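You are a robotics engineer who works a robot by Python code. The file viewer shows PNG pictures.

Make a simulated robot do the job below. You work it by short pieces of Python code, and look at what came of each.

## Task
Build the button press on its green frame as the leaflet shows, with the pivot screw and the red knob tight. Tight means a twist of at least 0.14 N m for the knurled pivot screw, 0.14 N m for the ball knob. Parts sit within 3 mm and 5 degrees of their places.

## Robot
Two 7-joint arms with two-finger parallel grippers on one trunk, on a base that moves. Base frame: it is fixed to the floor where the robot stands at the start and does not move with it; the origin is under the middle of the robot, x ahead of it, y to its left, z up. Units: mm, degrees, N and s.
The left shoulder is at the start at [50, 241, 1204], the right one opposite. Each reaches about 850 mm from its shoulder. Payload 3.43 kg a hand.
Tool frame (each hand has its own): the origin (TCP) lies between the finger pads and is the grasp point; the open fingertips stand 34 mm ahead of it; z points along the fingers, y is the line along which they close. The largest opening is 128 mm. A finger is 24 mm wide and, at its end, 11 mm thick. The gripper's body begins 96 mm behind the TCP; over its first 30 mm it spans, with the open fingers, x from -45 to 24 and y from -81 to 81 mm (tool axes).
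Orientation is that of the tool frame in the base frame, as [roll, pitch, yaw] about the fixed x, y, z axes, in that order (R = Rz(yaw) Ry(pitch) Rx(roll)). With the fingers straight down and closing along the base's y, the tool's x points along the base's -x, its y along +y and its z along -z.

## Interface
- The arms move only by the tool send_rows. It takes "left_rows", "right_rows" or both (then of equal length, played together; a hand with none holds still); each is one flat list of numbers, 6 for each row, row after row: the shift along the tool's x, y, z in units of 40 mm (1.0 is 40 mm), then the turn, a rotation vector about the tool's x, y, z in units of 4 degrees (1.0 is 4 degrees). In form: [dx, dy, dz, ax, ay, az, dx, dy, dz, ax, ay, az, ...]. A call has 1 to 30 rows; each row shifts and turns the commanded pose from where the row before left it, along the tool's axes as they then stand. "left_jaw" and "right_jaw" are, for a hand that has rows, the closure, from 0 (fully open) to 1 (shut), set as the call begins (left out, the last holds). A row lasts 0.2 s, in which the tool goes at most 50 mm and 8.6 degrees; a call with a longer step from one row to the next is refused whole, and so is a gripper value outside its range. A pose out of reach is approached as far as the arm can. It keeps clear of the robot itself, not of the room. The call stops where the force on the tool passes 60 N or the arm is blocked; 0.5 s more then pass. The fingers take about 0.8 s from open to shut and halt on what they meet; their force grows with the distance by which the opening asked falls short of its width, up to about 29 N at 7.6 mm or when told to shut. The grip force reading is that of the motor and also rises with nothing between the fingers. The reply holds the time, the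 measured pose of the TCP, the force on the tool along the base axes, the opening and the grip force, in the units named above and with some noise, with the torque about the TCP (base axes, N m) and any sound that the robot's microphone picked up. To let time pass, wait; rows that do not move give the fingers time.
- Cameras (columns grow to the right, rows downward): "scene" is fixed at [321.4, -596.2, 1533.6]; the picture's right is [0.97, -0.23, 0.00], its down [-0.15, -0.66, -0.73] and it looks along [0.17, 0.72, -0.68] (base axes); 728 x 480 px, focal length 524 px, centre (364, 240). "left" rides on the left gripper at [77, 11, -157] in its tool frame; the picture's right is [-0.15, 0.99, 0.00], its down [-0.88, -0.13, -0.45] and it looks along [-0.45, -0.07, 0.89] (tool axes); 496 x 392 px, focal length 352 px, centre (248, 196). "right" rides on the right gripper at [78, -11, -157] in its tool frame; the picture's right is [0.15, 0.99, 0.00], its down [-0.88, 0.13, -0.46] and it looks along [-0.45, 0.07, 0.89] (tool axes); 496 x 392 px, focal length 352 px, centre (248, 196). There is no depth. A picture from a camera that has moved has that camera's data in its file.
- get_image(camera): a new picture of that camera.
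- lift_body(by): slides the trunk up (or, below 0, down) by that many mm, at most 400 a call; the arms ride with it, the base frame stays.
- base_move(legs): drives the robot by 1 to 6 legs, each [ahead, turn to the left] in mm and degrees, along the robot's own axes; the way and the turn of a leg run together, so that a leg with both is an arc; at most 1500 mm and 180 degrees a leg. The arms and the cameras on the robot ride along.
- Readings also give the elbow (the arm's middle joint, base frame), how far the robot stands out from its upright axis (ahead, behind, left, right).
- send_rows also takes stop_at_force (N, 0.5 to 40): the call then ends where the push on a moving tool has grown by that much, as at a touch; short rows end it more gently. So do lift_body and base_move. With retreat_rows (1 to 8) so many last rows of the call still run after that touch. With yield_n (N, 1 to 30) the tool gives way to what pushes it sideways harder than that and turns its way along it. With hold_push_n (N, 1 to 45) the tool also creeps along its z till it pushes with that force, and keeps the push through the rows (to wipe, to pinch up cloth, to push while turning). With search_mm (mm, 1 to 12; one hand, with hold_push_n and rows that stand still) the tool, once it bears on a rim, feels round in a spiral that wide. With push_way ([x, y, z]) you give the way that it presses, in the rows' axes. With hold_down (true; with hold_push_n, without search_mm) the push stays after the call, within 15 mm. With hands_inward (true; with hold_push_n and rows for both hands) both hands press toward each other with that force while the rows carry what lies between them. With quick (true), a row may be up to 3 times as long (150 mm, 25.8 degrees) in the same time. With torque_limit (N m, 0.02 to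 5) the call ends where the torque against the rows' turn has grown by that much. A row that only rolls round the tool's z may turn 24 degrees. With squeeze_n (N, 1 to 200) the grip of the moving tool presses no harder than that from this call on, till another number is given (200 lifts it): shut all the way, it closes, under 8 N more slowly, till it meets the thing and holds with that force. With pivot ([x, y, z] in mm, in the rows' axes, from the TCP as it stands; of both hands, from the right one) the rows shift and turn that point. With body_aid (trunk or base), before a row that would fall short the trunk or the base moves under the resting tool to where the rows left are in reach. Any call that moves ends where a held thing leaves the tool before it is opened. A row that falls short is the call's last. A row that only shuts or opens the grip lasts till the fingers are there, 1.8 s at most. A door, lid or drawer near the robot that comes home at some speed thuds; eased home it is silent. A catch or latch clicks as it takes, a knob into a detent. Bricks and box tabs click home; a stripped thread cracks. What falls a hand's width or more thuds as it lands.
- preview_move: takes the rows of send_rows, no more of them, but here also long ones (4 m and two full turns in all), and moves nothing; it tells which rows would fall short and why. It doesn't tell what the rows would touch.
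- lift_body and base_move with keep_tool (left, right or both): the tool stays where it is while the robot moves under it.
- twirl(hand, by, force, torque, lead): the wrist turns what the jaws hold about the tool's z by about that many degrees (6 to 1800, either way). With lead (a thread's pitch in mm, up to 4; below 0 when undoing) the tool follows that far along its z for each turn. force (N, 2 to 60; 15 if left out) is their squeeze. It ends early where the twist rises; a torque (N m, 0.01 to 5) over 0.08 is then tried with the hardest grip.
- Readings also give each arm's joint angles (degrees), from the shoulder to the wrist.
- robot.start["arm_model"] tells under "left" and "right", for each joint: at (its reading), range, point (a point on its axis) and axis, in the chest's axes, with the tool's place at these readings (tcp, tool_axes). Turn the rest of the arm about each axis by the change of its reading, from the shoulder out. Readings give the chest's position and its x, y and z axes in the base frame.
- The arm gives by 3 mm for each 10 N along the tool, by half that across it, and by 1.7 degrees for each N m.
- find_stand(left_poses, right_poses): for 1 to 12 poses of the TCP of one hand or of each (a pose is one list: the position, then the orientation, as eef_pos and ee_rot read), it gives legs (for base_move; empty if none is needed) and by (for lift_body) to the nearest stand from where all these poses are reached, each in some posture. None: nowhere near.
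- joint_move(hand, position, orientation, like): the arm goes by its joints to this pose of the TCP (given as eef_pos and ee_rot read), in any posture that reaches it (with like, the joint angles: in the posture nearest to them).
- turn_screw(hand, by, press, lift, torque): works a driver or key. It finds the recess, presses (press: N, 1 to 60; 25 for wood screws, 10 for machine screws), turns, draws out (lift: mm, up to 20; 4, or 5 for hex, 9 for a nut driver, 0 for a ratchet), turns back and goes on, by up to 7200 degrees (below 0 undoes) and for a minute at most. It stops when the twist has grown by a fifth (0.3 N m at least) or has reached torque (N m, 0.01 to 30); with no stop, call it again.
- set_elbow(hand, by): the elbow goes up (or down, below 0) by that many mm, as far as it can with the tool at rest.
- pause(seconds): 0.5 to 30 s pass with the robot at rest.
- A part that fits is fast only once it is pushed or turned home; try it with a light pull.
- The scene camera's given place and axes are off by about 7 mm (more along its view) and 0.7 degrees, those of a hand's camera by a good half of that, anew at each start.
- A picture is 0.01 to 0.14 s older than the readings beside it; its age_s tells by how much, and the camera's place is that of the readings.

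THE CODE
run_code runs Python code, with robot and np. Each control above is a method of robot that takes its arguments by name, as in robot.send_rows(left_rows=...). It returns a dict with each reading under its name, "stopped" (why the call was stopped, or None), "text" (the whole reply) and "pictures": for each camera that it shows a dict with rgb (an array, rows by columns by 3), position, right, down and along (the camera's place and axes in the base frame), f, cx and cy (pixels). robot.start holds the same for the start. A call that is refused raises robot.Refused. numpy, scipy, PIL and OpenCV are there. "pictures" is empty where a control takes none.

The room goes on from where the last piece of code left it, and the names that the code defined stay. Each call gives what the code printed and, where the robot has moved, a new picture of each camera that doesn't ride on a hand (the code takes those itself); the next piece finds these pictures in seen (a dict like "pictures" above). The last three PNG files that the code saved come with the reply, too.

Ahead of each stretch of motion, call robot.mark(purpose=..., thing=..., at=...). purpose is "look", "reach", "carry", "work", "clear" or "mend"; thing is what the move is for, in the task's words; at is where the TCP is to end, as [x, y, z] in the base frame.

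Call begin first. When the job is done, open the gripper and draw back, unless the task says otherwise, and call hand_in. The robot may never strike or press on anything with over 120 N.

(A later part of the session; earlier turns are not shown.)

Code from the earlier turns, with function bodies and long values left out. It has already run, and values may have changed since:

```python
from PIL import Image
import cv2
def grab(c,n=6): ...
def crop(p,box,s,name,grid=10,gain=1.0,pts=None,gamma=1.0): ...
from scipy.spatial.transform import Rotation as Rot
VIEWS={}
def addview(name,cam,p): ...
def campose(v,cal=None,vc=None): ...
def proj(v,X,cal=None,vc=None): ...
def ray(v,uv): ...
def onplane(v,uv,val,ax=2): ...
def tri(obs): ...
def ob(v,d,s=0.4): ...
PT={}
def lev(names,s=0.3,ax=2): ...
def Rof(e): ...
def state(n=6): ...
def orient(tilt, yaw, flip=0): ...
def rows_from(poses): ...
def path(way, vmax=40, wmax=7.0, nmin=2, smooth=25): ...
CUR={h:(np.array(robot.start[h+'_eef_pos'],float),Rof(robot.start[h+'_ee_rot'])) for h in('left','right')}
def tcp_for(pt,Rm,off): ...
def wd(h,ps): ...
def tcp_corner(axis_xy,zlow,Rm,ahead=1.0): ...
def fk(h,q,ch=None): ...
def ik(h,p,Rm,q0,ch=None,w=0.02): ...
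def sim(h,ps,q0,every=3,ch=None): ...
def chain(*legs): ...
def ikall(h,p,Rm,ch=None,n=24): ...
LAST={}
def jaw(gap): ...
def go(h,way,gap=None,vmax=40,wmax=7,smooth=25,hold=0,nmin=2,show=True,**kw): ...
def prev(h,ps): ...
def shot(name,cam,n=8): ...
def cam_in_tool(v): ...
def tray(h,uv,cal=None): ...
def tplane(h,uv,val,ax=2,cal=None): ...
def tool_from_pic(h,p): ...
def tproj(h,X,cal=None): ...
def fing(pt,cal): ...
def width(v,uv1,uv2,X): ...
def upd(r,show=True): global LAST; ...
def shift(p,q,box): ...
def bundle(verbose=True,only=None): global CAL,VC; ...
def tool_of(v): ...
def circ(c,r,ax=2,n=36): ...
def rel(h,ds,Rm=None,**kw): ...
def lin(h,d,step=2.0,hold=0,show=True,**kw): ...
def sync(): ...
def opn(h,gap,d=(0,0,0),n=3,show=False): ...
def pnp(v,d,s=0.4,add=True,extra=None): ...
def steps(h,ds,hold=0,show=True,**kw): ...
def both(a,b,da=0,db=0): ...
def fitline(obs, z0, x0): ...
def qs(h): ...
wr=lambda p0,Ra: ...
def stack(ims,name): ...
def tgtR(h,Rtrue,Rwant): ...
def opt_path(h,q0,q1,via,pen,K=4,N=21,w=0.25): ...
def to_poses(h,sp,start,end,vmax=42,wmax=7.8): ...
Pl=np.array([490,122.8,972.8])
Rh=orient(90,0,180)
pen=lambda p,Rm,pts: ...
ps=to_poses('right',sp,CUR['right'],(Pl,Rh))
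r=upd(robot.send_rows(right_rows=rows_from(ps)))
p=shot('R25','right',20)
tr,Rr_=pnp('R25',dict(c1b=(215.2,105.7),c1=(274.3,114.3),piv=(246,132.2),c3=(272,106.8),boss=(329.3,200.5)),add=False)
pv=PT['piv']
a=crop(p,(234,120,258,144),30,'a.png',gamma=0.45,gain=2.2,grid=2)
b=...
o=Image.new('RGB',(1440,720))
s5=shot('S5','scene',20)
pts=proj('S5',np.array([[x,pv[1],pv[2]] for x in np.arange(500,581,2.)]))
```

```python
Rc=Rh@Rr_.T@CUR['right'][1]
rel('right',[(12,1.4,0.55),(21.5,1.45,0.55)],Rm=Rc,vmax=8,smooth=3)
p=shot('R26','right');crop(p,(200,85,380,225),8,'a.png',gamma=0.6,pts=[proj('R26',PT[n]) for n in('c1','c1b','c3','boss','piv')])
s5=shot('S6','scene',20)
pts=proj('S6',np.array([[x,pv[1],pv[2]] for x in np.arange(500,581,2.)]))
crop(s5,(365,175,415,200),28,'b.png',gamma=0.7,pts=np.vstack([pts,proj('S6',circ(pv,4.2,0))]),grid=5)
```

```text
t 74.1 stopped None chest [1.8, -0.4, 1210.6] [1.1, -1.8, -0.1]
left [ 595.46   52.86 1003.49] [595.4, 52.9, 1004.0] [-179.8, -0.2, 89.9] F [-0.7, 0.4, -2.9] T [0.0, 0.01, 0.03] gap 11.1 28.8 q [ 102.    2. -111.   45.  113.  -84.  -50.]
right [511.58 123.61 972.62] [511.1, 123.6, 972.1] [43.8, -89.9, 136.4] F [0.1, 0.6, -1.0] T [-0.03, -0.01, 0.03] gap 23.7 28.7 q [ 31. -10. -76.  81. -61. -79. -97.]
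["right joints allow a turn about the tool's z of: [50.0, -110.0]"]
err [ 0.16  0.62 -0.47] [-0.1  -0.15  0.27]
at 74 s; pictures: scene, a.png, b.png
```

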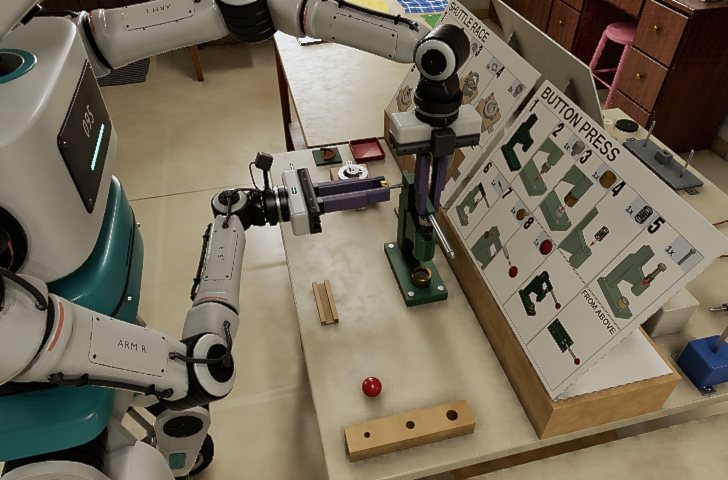

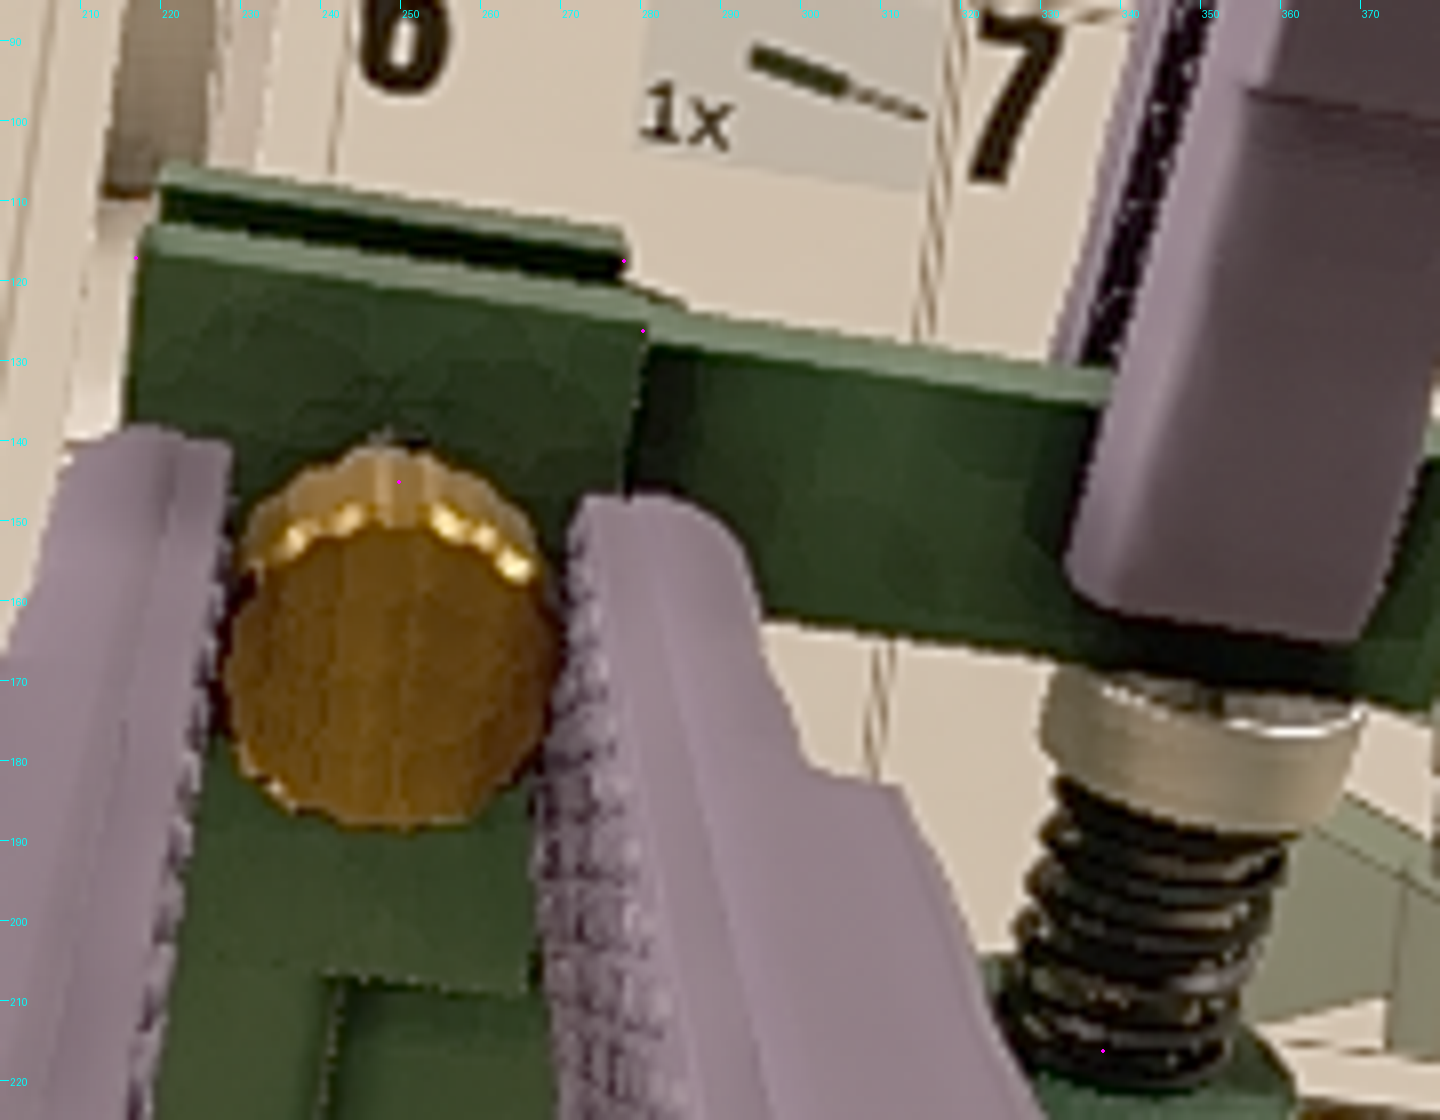

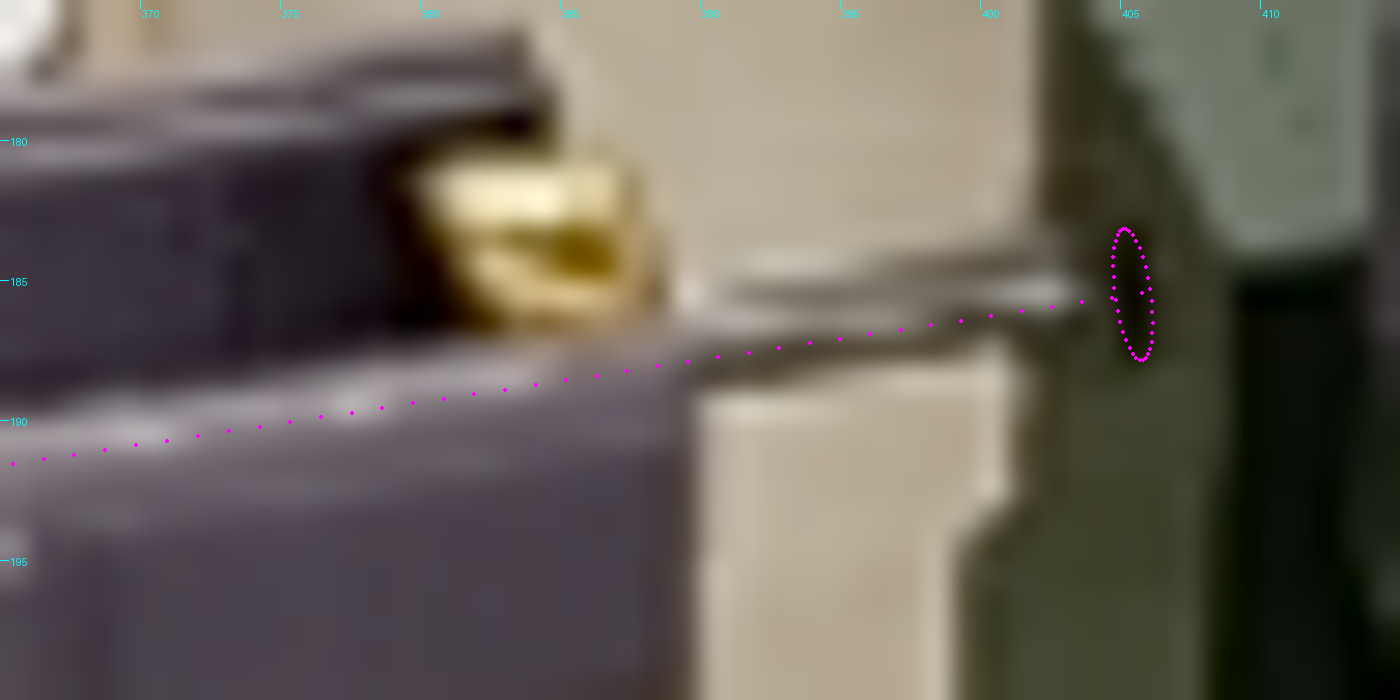

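```python
tr,Rr_=pnp('R26',dict(c1b=(217.7,116.2),c1=(281,125.3),c3=(278.5,116.8),boss=(338.8,216)),add=False)
print(tr,np.degrees(Rot.from_matrix(Rr_@Rh.T).as_rotvec()),tr+Rr_@[0.4,-0.2,63],pv)
def cline(p,us,v0,hw=5):
    g=cv2.cvtColor(p['f32'],cv2.COLOR_RGB2GRAY)
    for u in us: print(u,np.round(g[v0-hw:v0+hw,u]).astype(int))
cline(VIEWS['S5']['p'],range(380,391,2),189);cline(VIEWS['S6']['p'],range(391,402,2),186)
```

```text
R26 [-0.34  0.47  0.66  0.   -0.01 -0.01] {'c1b': [-0.1, 0.1], 'c1': [0.1, 0.1], 'c3': [0.2, -0.1], 'boss': [-0.1, -0.2]}
[512.44 123.9  972.38] [-0.09 -0.16  0.29] [575.44 124.42 972.95] [579.38 122.75 972.78]
380 [136 135 135 147 131 159  76  46 137 140]
382 [141 136 139 168  94 113  51  73 147 135]
384 [147 139 140 146  86  98  42  96 144 136]
386 [149 146 146  92  90 100  48 136 142 140]
388 [151 151 141  67  78  47  50 159 149 147]
390 [150 154 113  64 116  45  96 155 151 152]
391 [154 153 149 156 111 143  59  53 178 162]
393 [149 149 151 163  85 106  39  76 168 153]
395 [145 142 149 129  82 106  47 125 151 146]
397 [141 139 141  81  80  87  53 162 146 145]
399 [138 138 118  60  76  33  70 161 146 141]
401 [113  99  81  57 119  34  37  78  71  51]
at 74 s; pictures: none, as the robot has not moved
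```

```python
steps('right',[(0.8,-1.1,-0.1),(1.2,-0.4,0),(1.5,0,0),(1.5,0,0)]+[(2,0,0)]*13,stop_at_force=5)
p=shot('R27','right');crop(p,(200,85,380,225),7,'a.png',gamma=0.6,pts=[proj('R27',PT[n]) for n in('c1','c1b','c3','boss','piv')])
s5=shot('S7','scene',12)
crop(s5,(375,170,425,200),24,'b.png',gamma=0.7,pts=np.vstack([pts,proj('S7',circ(pv,4.2,0))]),grid=5)
```

```text
t 78.0 stopped stopped in row 17 (right hand): the force on the tool changed by as much as was asked; the commanded pose now lies on the row's line, as far along as the tool got chest [1.9, -0.3, 1210.6] [1.1, -1.8, -0.1]
left [ 595.46   52.65 1003.5 ] [595.4, 52.7, 1004.0] [-179.8, -0.2, 89.9] F [0.0, 0.5, -2.9] T [-0.02, 0.0, 0.0] gap 11.1 28.8 q [ 102.    2. -111.   45.  113.  -84.  -50.]
right [539.53 123.54 971.99] [539.0, 123.5, 972.1] [150.1, -89.8, 30.0] F [-1.2, -0.5, -3.7] T [-0.01, 0.18, -0.11] gap 23.7 29.1 q [ 33. -10. -74.  77. -59. -76. -96.]
["right joints allow a turn about the tool's z of: [70.0, -110.0]", "stopped in row 17 (right hand): the force on the tool changed by as much as was asked; the commanded pose now lies on the row's line, as far along as the tool got"]
moved [27.9 -0.1  0. ]
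at 78 s; pictures: scene, a.png, b.png
```

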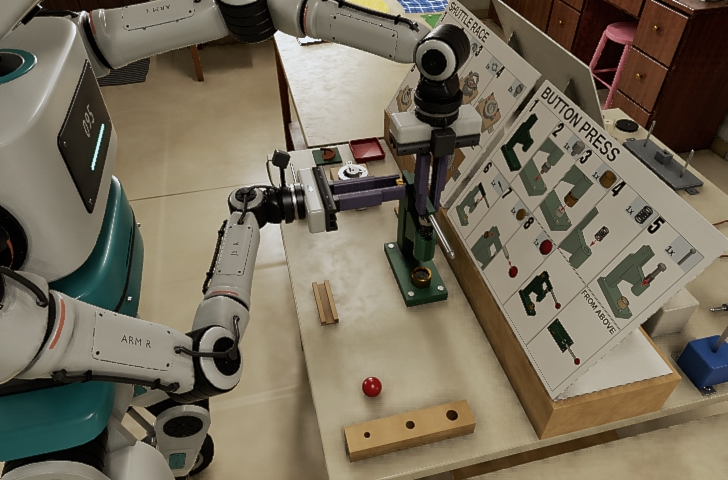

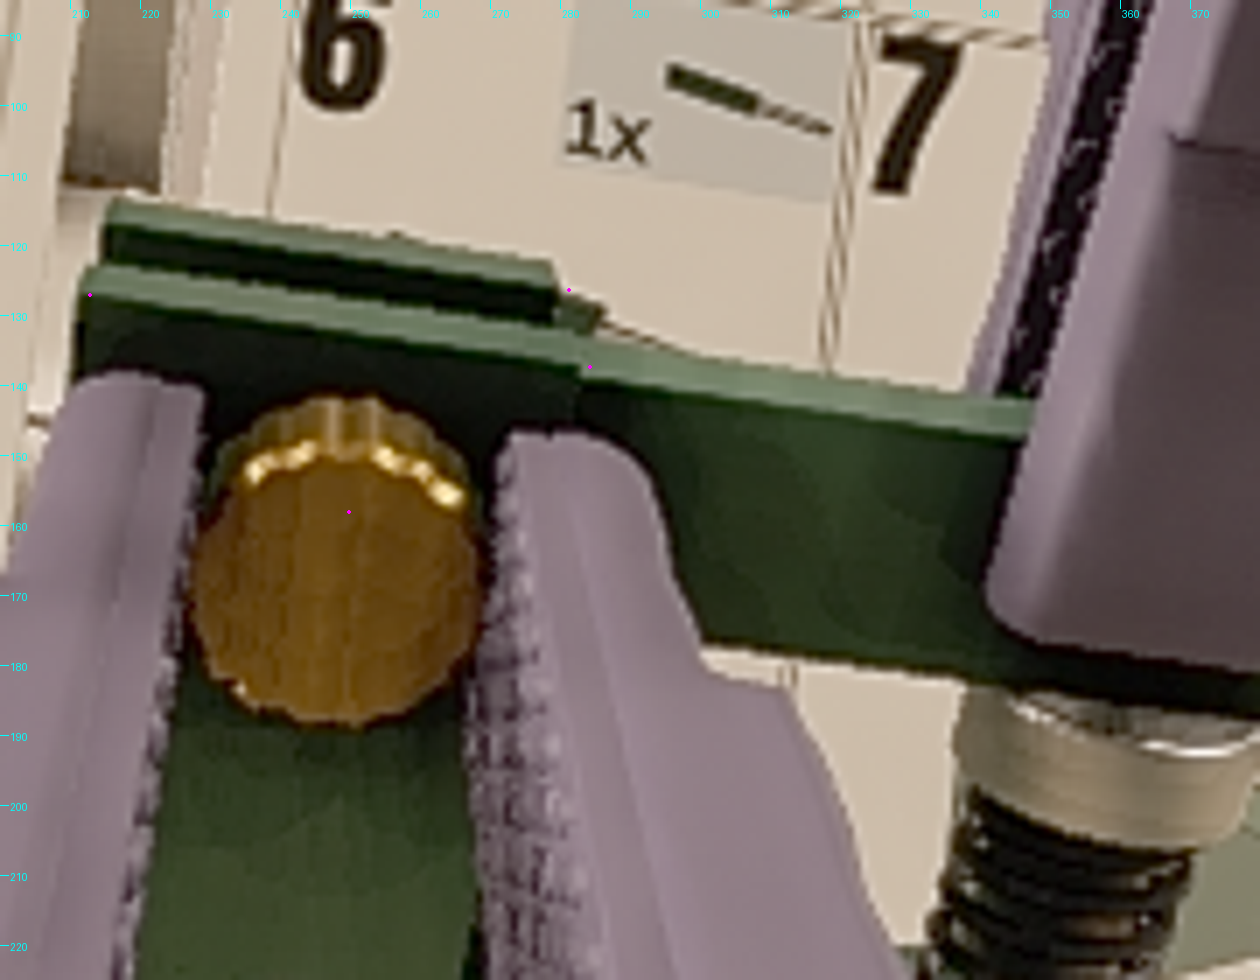

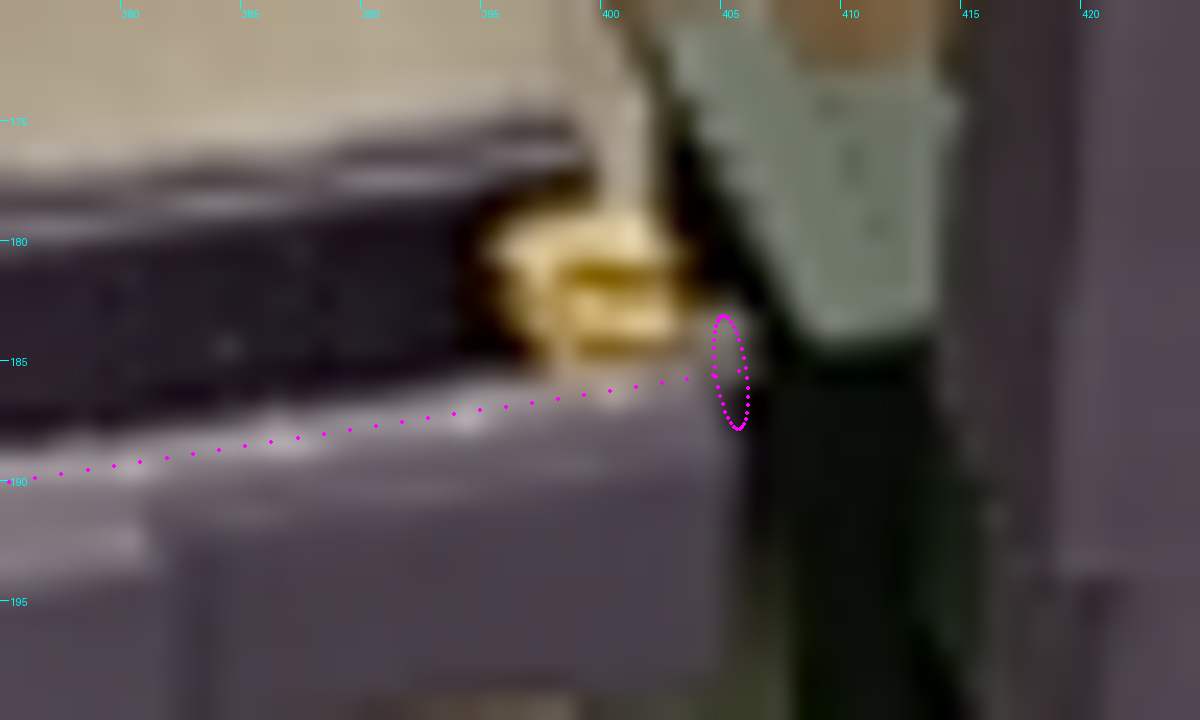

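```python
robot.mark(purpose='work',thing='pivot screw',at=[542.5,123.,972.])
d=CUR['right'][1].T@np.array([0,-0.15,-0.35])/40
rows=[float(d[0]),float(d[1]),0,0,0,0]+[0,0,0,0,0,0]*2+[0,0,0,0,0,3.0]*5
x0=LAST['right_eef_pos'][0]
try:
    r=upd(robot.send_rows(right_rows=rows,hold_push_n=6,torque_limit=0.3))
    print(r['right_eef_pos'][0]-x0)
    p=shot('R28','right');crop(p,(150,60,380,260),5,'a.png',gamma=0.6)
except robot.Refused as e: print(e)
```

```text
t 80.0 stopped None chest [1.3, -0.3, 1210.6] [1.1, -1.8, -0.1]
left [ 595.14   52.84 1003.55] [595.1, 52.9, 1004.0] [-179.8, -0.2, 89.9] F [-0.2, 0.5, -3.8] T [-0.01, -0.02, 0.01] gap 11.1 29.4 q [ 101.    2. -111.   45.  113.  -84.  -50.]
right [539.69 123.26 972.39] [539.2, 123.7, 972.1] [-89.9, -30.1, -89.9] F [-8.6, 0.2, -3.4] T [0.04, 0.12, 0.01] gap 23.7 29.3 q [ 26. -13. -67.  77. -67. -69. -39.]
["right joints allow a turn about the tool's z of: [10.0, -170.0]"]
0.20000000000004547
at 80 s; pictures: scene, a.png
```

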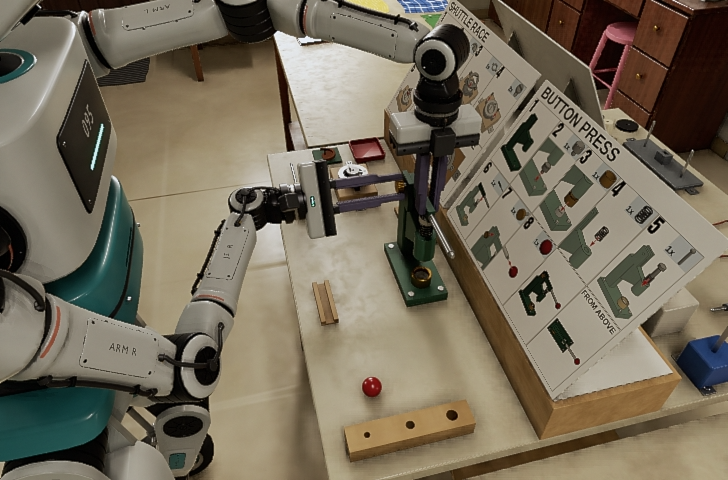

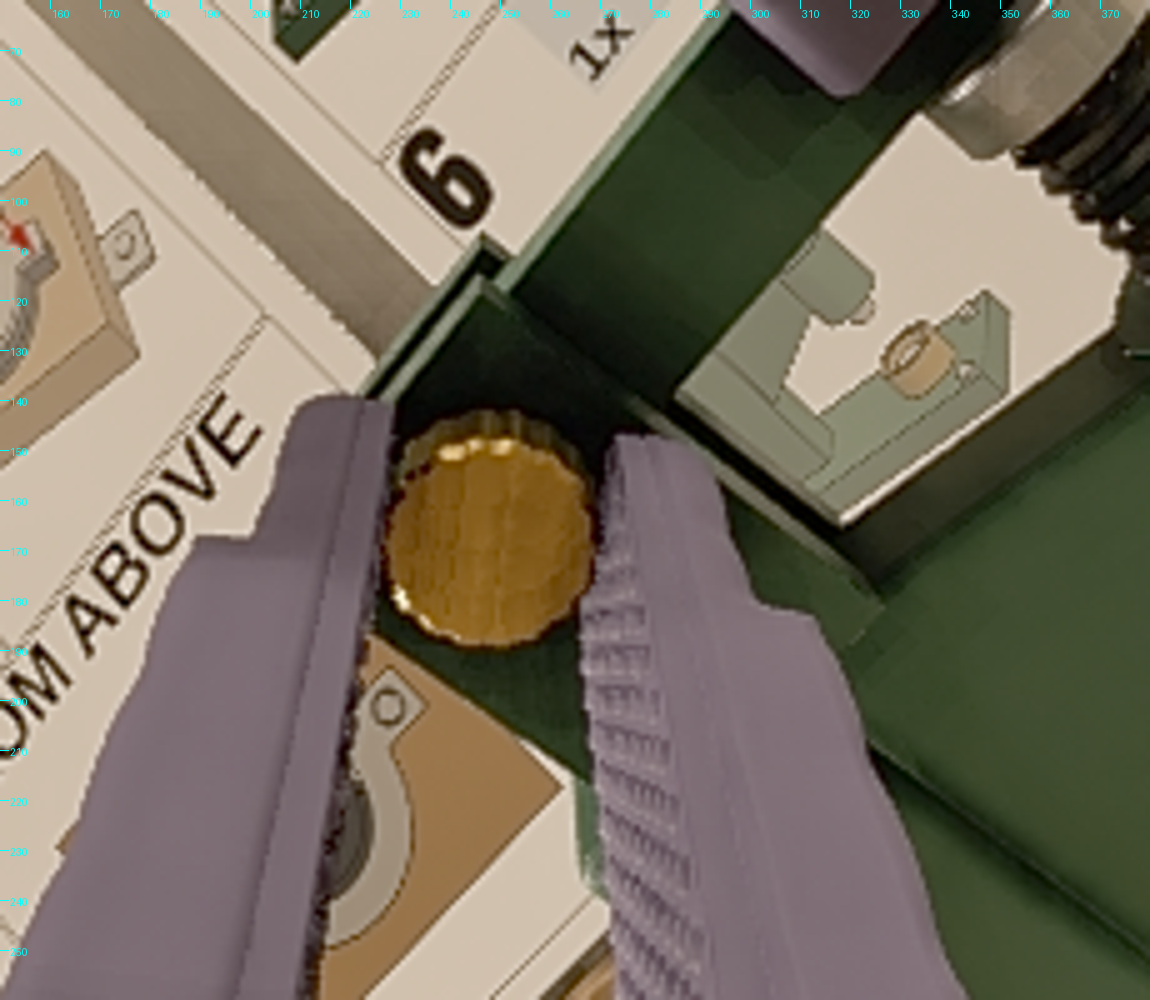

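```python
steps('right',[(-2.0,0,-0.35)],hold=2)
r=upd(robot.twirl(hand='right',by=540,force=20,torque=0.22,lead=1.25))
print(r['text'][-600:])
p=shot('R29','right');crop(p,(150,60,380,260),5,'a.png',gamma=0.6)
s5=shot('S8','scene',12)
crop(s5,(375,165,425,205),24,'b.png',gamma=0.7,pts=np.vstack([pts,proj('S8',circ(pv,4.2,0))]),grid=5)
```

```text
t 80.7 stopped None chest [1.9, -0.3, 1210.6] [1.1, -1.8, -0.1]
left [ 595.65   52.8  1003.5 ] [595.6, 52.8, 1004.0] [-179.8, -0.2, 89.9] F [0.13, 0.15, -2.35] T [0.0, -0.01, 0.01] gap 11.1 28.6 q [ 102.    2. -111.   45.  113.  -84.  -50.]
right [539.68 123.24 972.46] [539.2, 123.7, 972.2] [-90.0, -30.1, -89.6] F [-0.27, -0.04, -2.93] T [-0.04, 0.03, -0.03] gap 23.7 28.8 q [ 26. -13. -67.  77. -67. -69. -39.]
["right joints allow a turn about the tool's z of: [0.0, -170.0]"]
moved [0.  0.  0.1]
t 145.7 stopped None chest [0.7, -0.3, 1209.9] [1.1, -1.8, -0.1]
left [ 595.47   52.8  1003.49] [595.4, 52.8, 1004.0] [-179.8, -0.2, 89.9] F [-0.21, -0.17, -2.49] T [-0.04, -0.05, 0.0] gap 11.1 29.1 q [ 101.    2. -111.   46.  113.  -84.  -50.]
right [541.95 124.08 970.91] [541.0, 124.6, 970.0] [89.0, -30.5, 90.7] F [-0.18, 0.11, -0.75] T [0.0, 0.0, -0.03] gap 37.5 0.0 q [  39.   -9.  -81.   76.  -54.  -80. -151.]
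['fingers rolled: 540.0', 'strokes: 8']
63.5]
right_eef_pos: [541.0, 124.6, 970.0]
right_ee_rot: [89.0, -30.5, 90.7]
right_wrist_force: [1.0, 0.0, -0.4]
right_mean force: [-0.18, 0.11, -0.75]
right_ft_torque: [0.0, 0.0, -0.03]
right_finger_gap: 37.5
right_grip_force: 0.0
right_joint angles: [38.8, -9.3, -81.1, 75.9, -53.7, -79.9, -151.0]
right_elbow: [243.0, -171.8, 975.7]
trunk travel left (down, up): [-381.0, 20.0]
robot x, y, heading: [1.1, -1.8, -0.1]
stands out: [660.0, 280.0, 304.0, 299.0]
chest position: [0.7, -0.3, 1209.9]
chest axes: [[1.0, 0.0, -0.0003], [0.0, 1.0, 0.0], [0.0003, 0.0, 1.0]]
fingers rolled: 540.0
strokes: 8
at 146 s; pictures: scene, a.png, b.png
```

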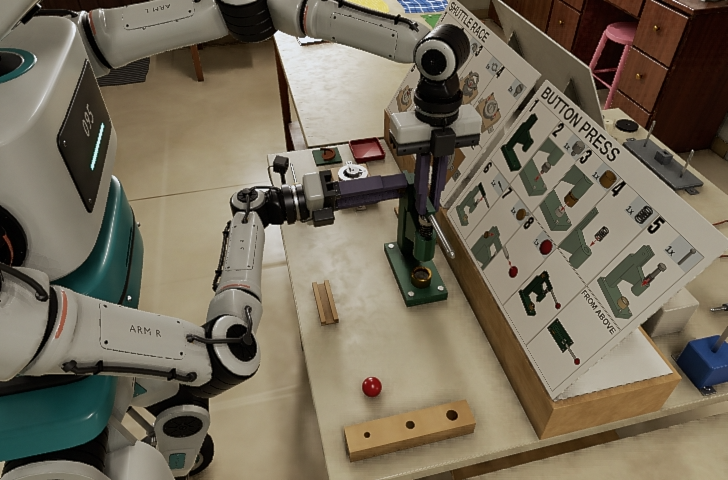

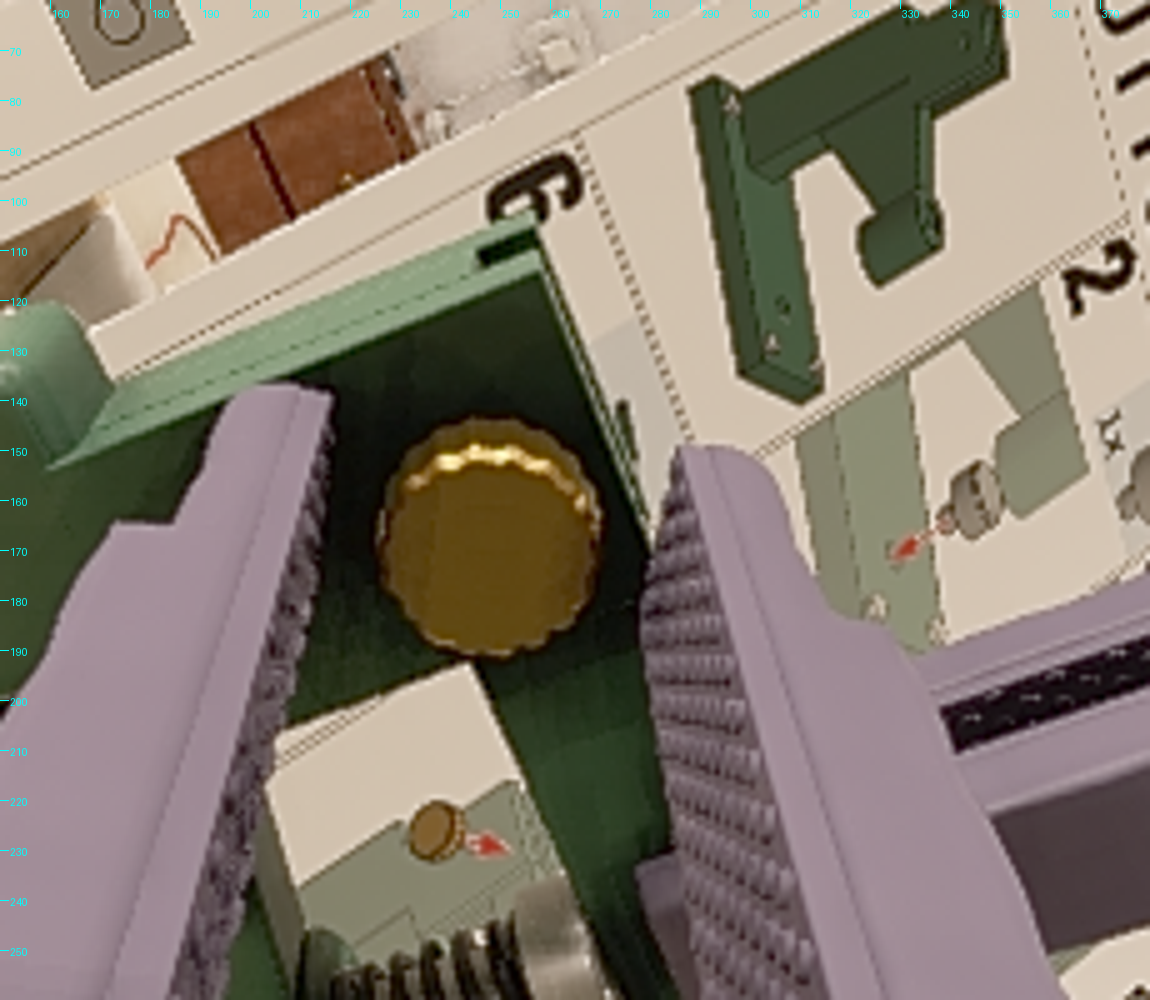

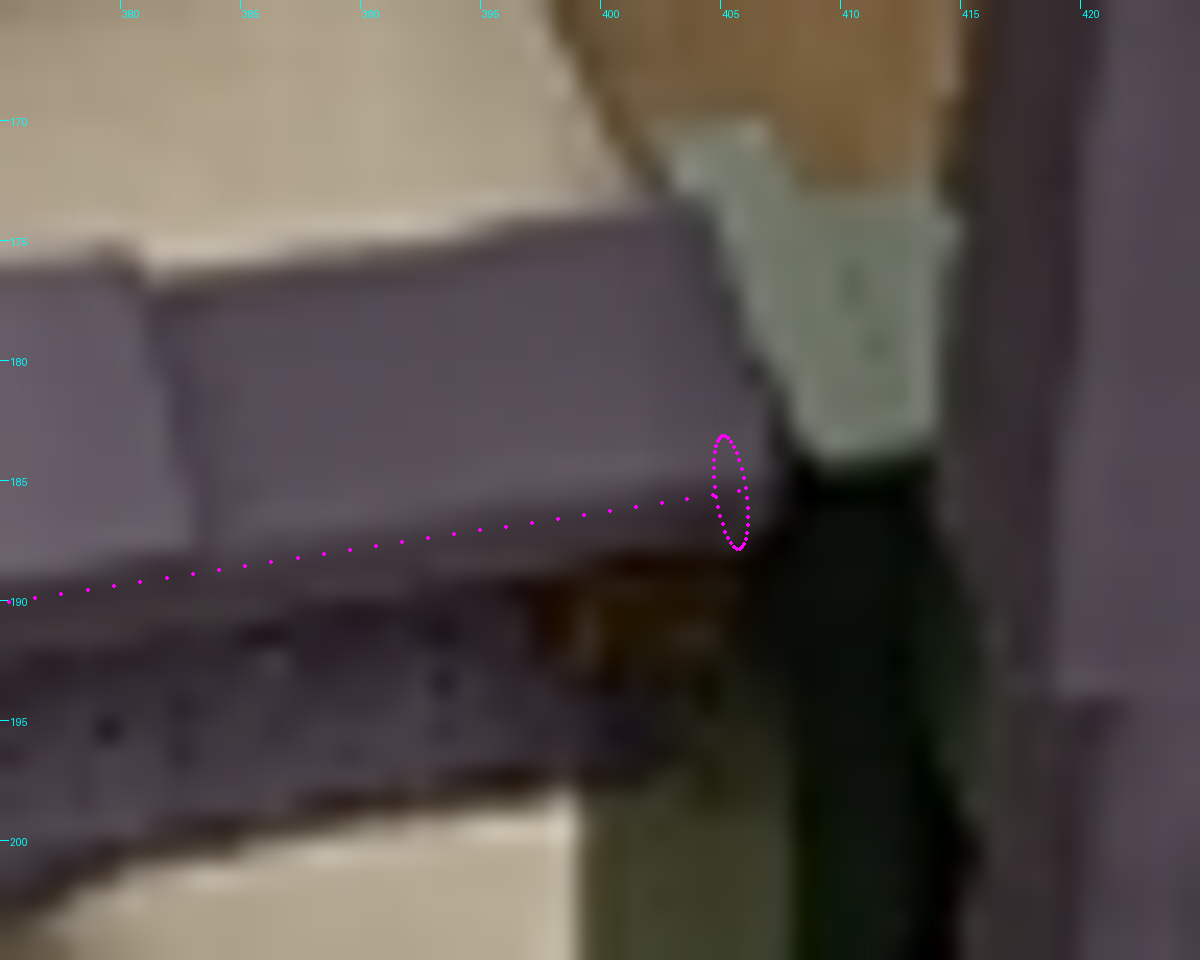

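```python
def on_axis(v,uv,A,D):
    t,d=ray(v,uv);M=np.array([D,-d]).T;s=np.linalg.lstsq(M,t-A,rcond=None)[0];X=A+D*s[0];return X,(t+d*s[1])-X
PT['cbb']=onplane('L5',(438,53.3),579.38,0);PT['cfb']=onplane('L5',(338.3,92.3),579.38,0);print(PT['cbb'],PT['cfb'])
a=crop(VIEWS['R27']['p'],(205,110,295,195),9,'a.png',gamma=0.5)
b=crop(VIEWS['R29']['p'],(150,95,290,200),9,'b.png',gamma=0.5)
```

```text
[579.38 146.14 926.62] [579.38 104.69 926.69]
at 146 s; pictures: a.png, b.png
```

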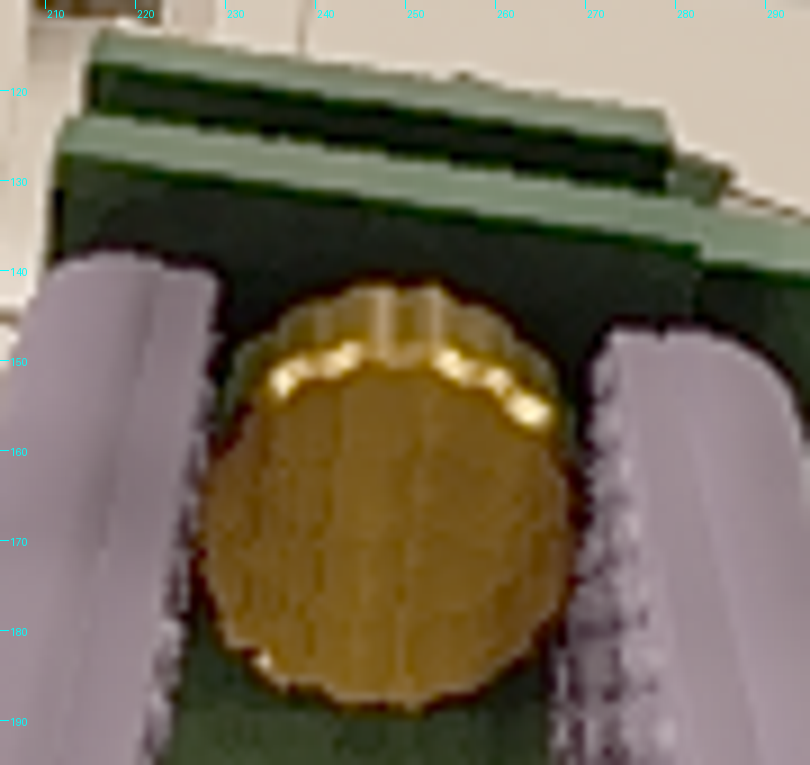

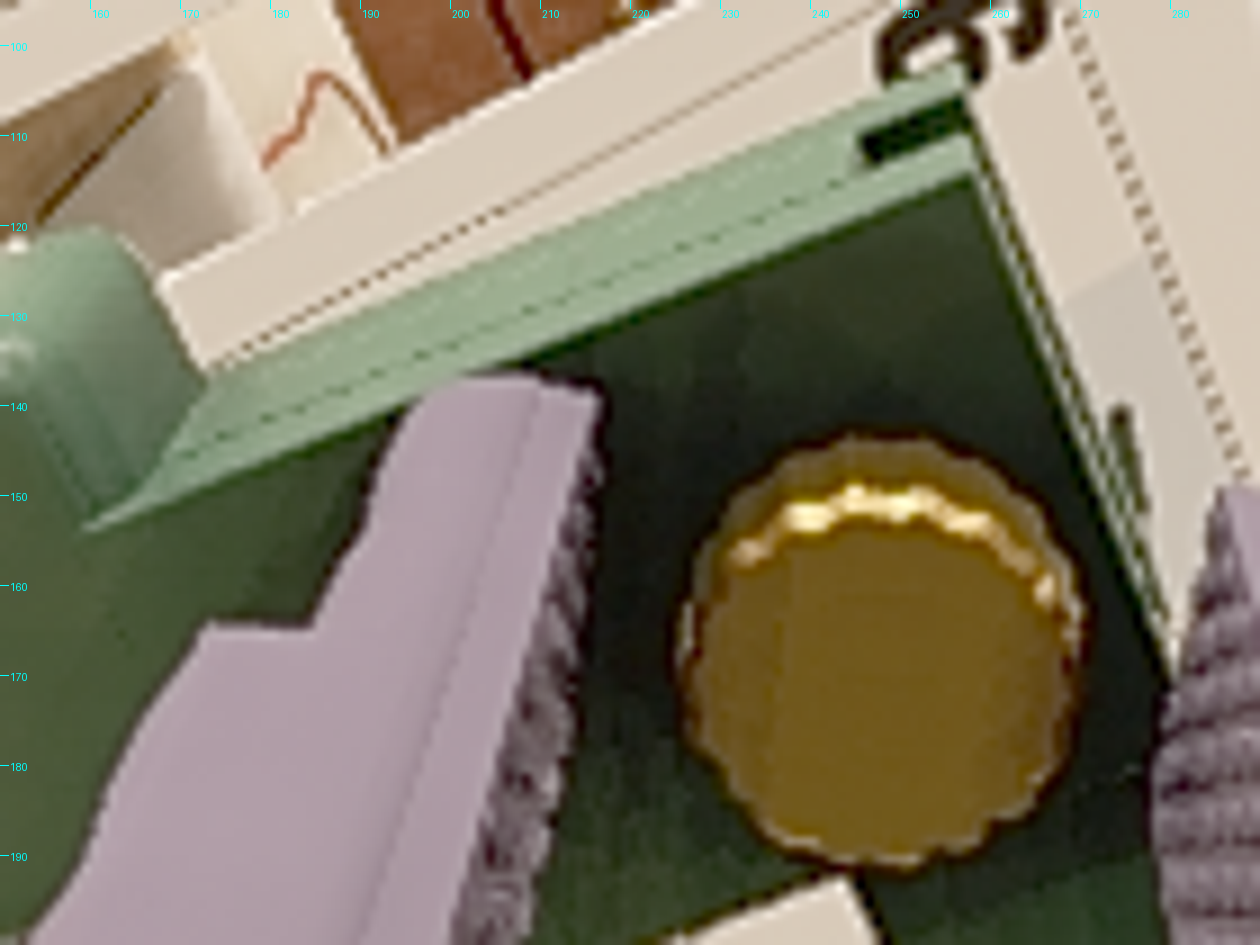

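```python
ex=np.array([1.,0,0])
t,Rt=pnp('R27',dict(c1b=(211.3,126.7),c1=(283,136.8),c3=(279.3,125.8)),add=False);print(t,on_axis('R27',(247.9,169.8),pv,ex))
t,Rt=pnp('R29',dict(c1b=(258.2,113.9),cbb=(159,154),cfb=(202.8,215.3)),s=0.7,add=False);print(t,on_axis('R29',(247.6,171.9),pv,ex))
s8=VIEWS['S8']['p'];print(LAST['text'][:50])
```

```text
R27 [ 0.77  0.3  -0.11 -0.01  0.03  0.02] {'c1b': [-0.0, -0.1], 'c1': [-0.3, 0.0], 'c3': [0.5, 0.1]}
[539.82 122.69 971.77] (array([561.01, 122.75, 972.78]), array([-0.  ,  0.13, -0.02]))
R29 [-0.01  0.48  0.77 -0.   -0.01  0.03] {'c1b': [0.8, 0.2], 'cbb': [0.6, 1.2], 'cfb': [-10.9, -2.0]}
[543.38 122.85 971.49] (array([563.72, 122.75, 972.78]), array([ 0.  ,  0.4 , -1.03]))
time_s: 145.7
left_eef_pos: [595.4, 52.8, 1004.0]
at 146 s; pictures: none, as the robot has not moved
```

```python
s8=shot('S8','scene',30)
ims=[]
for v in('S7','S8'):
    ims.append(crop(VIEWS[v]['p'],(388,174,412,198),30,'a.png',gamma=0.55,grid=2,pts=np.vstack([proj(v,circ([x,pv[1],pv[2]],12.2,0,60)) for x in(563.8,579.4)])))
o=Image.new('RGB',(1440,720));o.paste(ims[0],(0,0));o.paste(ims[1],(720,0));o.save('a.png')
for v,rows_ in(('S7',(180,182,184)),('S8',(189,190,191,192))):
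    f=VIEWS[v]['p']['f32']
    for y in rows_: print(v,y,np.round(f[y,393:408,0]-f[y,393:408,2]).astype(int))
```

```text
S7 180 [ 2  7 34 63 84 93 93 90 81 62 35  4  0  4  5]
S7 182 [  1   6  21  59  87 103 106 104  98  82  53  24   9   0   4]
S7 184 [ 0  3  2 11 57 78 84 80 71 58 39 20 10  6  0]
S8 189 [ 2  3  3  5  8 11 13 14 13 12 12 10  6  2  1]
S8 190 [ 1  2  2  5  8 13 16 15 14 13 13 10  6  2  1]
S8 191 [ 0  1  1  3  8 13 16 15 13 13 13 10  6  2  1]
S8 192 [ 0  0  1  2  6 10 12 10 10 10 10  8  5  3  1]
at 146 s; pictures: a.png
```

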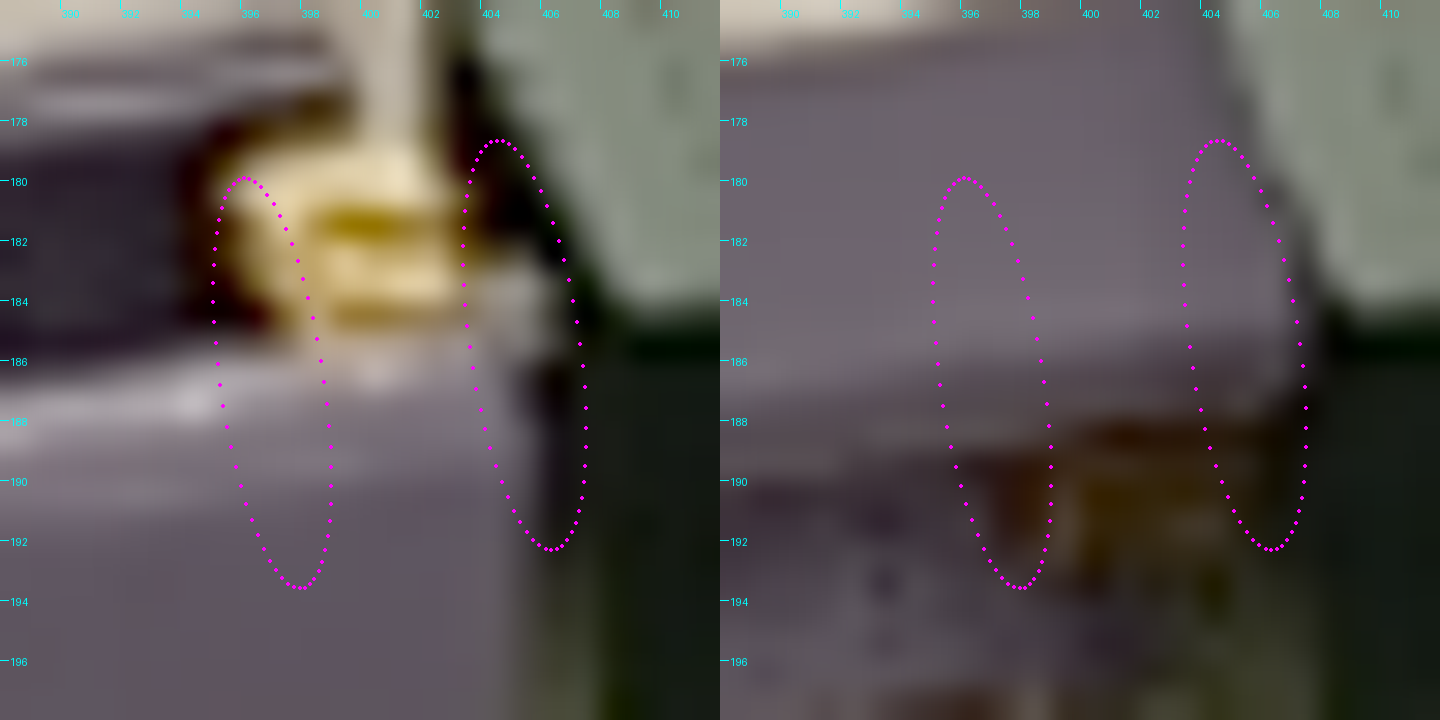

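```python
r=upd(robot.twirl(hand='right',by=720,force=20,torque=0.22,lead=0.8))
p=shot('R30','right');crop(p,(150,60,380,260),5,'a.png',gamma=0.6)
s5=shot('S9','scene',20)
crop(s5,(388,174,412,198),30,'b.png',gamma=0.55,grid=2,pts=np.vstack([proj('S9',circ([x,pv[1],pv[2]],12.2,0,60)) for x in(563.8,579.4)]))
```

```text
t 208.4 stopped None chest [-0.4, 0.4, 1210.8] [1.1, -1.8, -0.1]
left [ 595.36   52.76 1003.49] [595.3, 52.8, 1004.0] [-179.8, -0.2, 89.9] F [0.11, -0.01, -2.84] T [-0.03, -0.02, 0.0] gap 11.1 28.5 q [ 101.    2. -111.   46.  113.  -84.  -50.]
right [545.34 122.8  973.03] [544.3, 122.6, 972.9] [-89.6, -48.8, -90.3] F [-0.66, 0.2, -0.35] T [0.02, 0.04, -0.02] gap 37.5 0.0 q [ 27. -13. -67.  76. -67. -69. -57.]
['fingers rolled: 640.0', 'strokes: 8']
at 208 s; pictures: scene, a.png, b.png
```

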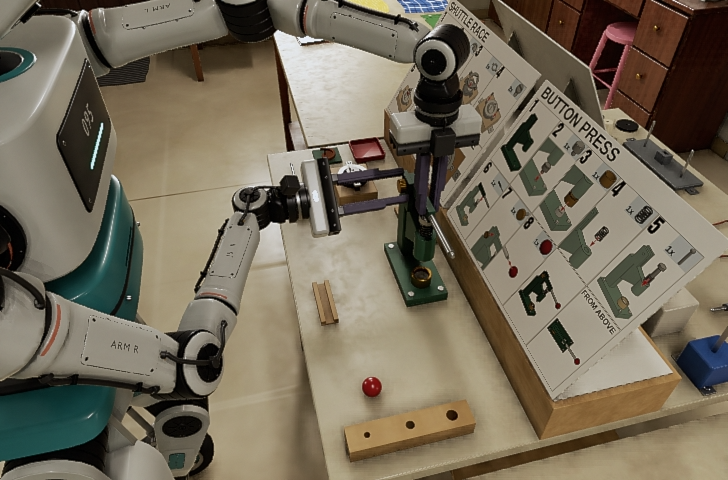

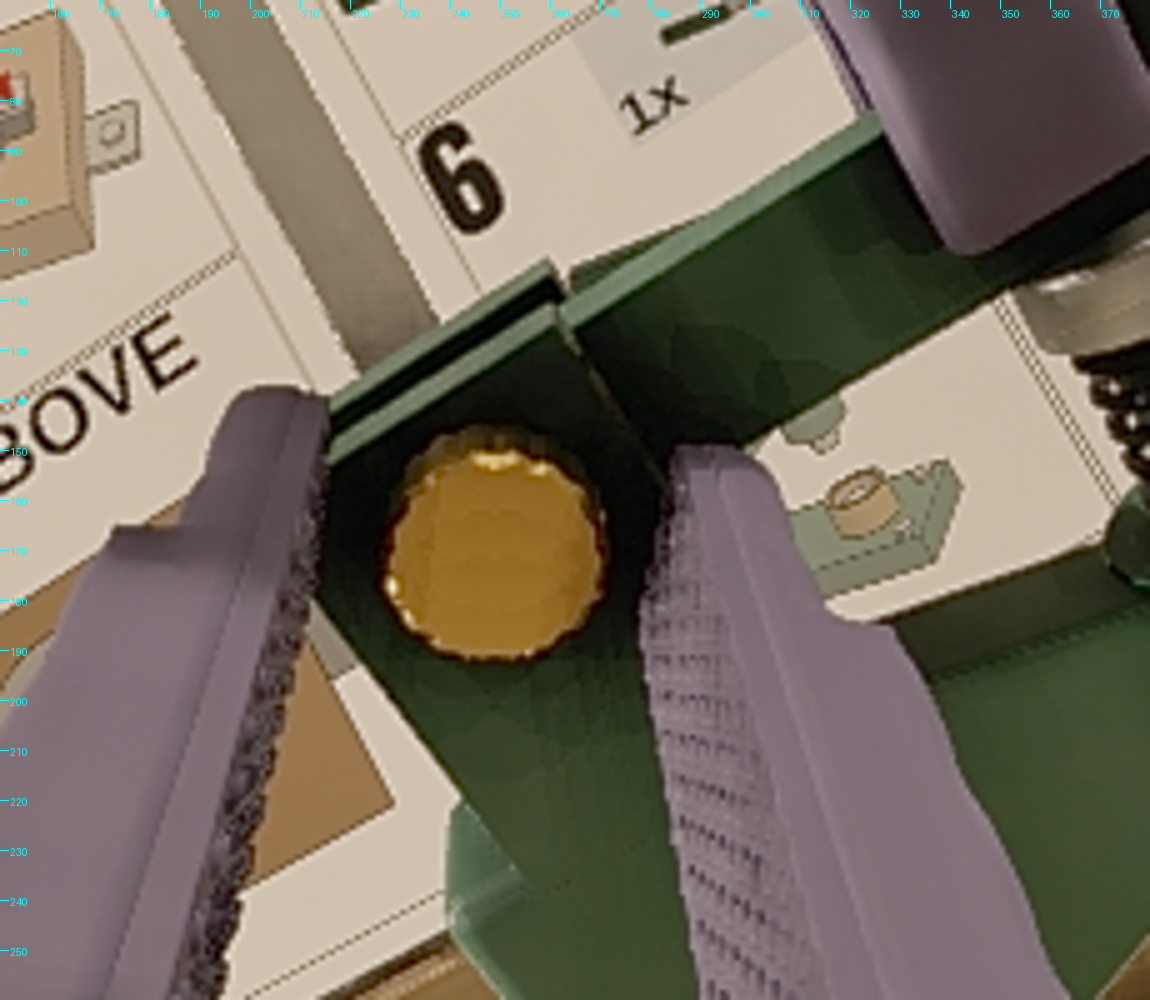

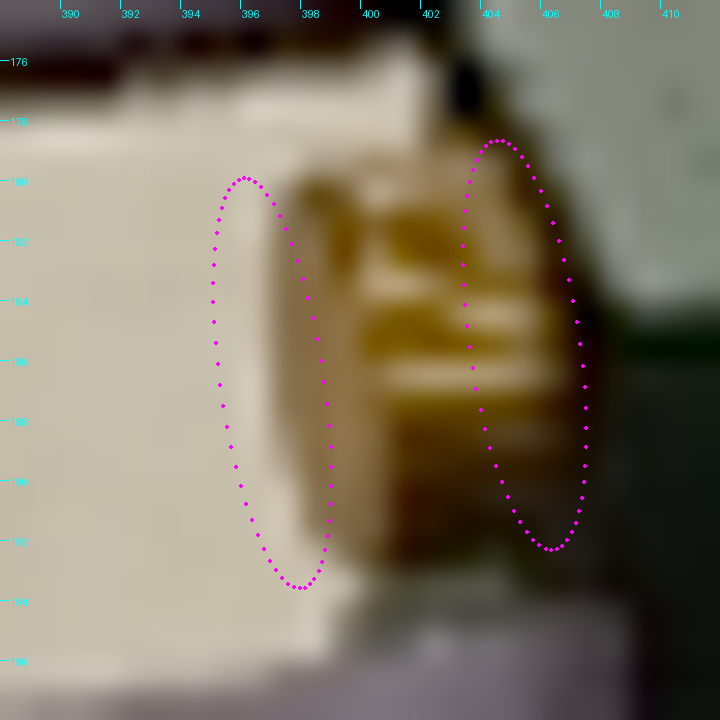

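```python
print(r['text']);print({k:v for k,v in r.items() if k not in('text','pictures') and not k.startswith(('left_','right_'))})
```

```text
time_s: 208.4
left_eef_pos: [595.3, 52.8, 1004.0]
left_ee_rot: [-179.8, -0.2, 89.9]
left_wrist_force: [0.0, 0.5, -3.0]
left_mean force: [0.11, -0.01, -2.84]
left_ft_torque: [-0.03, -0.02, 0.0]
left_finger_gap: 11.1
left_grip_force: 28.5
left_joint angles: [101.3, 1.6, -111.2, 45.5, 112.7, -83.8, -49.6]
left_elbow: [359.3, 231.3, 1265.4]
right_eef_pos: [544.3, 122.6, 972.9]
right_ee_rot: [-89.6, -48.8, -90.3]
right_wrist_force: [-1.1, -0.8, 0.7]
right_mean force: [-0.66, 0.2, -0.35]
right_ft_torque: [0.02, 0.04, -0.02]
right_finger_gap: 37.5
right_grip_force: 0.0
right_joint angles: [27.3, -12.9, -66.8, 75.5, -67.0, -68.8, -57.0]
right_elbow: [193.7, -154.3, 950.4]
trunk travel left (down, up): [-382.0, 19.0]
robot x, y, heading: [1.1, -1.8, -0.1]
stands out: [660.0, 280.0, 304.0, 302.0]
chest position: [-0.4, 0.4, 1210.8]
chest axes: [[1.0, 0.0, -0.0002], [0.0, 1.0, 0.0], [0.0002, 0.0, 1.0]]
fingers rolled: 640.0
strokes: 8
{'stopped': None, 'time_s': 208.4, 'trunk travel left (down, up)': [-382.0, 19.0], 'robot x, y, heading': [1.1, -1.8, -0.1], 'stands out': [660.0, 280.0, 304.0, 302.0], 'chest position': [-0.4, 0.4, 1210.8], 'chest axes': [[1.0, 0.0, -0.0002], [0.0, 1.0, 0.0], [0.0002, 0.0, 1.0]], 'fingers rolled': 640.0, 'strokes': 8}
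at 208 s; pictures: none, as the robot has not moved
```

```python
steps('right',[(-1.6,0,0)],show=False)
r=upd(robot.twirl(hand='right',by=400,force=20,torque=0.22,lead=0.4))
s5=shot('S9','scene',20)
crop(s5,(388,174,412,198),30,'b.png',gamma=0.55,grid=2,pts=np.vstack([proj('S9',circ([x,pv[1],pv[2]],12.2,0,60)) for x in(567.3,579.4)]))
```

```text
moved [-0.2 -0.2 -0.4]
t 249.7 stopped the twist at the wrist rose to the torque asked for chest [-0.3, 0.4, 1211.1] [1.1, -1.8, -0.1]
left [ 595.45   52.75 1003.5 ] [595.4, 52.8, 1004.0] [-179.8, -0.2, 89.9] F [-0.06, -0.15, -2.59] T [-0.03, 0.0, -0.02] gap 11.1 28.4 q [ 101.    2. -111.   46.  113.  -84.  -50.]
right [541.39 123.34 972.47] [540.1, 123.2, 971.9] [-101.1, -88.6, -79.1] F [-0.04, 0.0, 0.11] T [-0.04, -0.01, 0.0] gap 36.9 0.1 q [ 34. -11. -75.  76. -58. -76. -94.]
['fingers rolled: 251.0', 'strokes: 5', 'stopped: the twist at the wrist rose to the torque asked for']
at 250 s; pictures: scene, b.png
```

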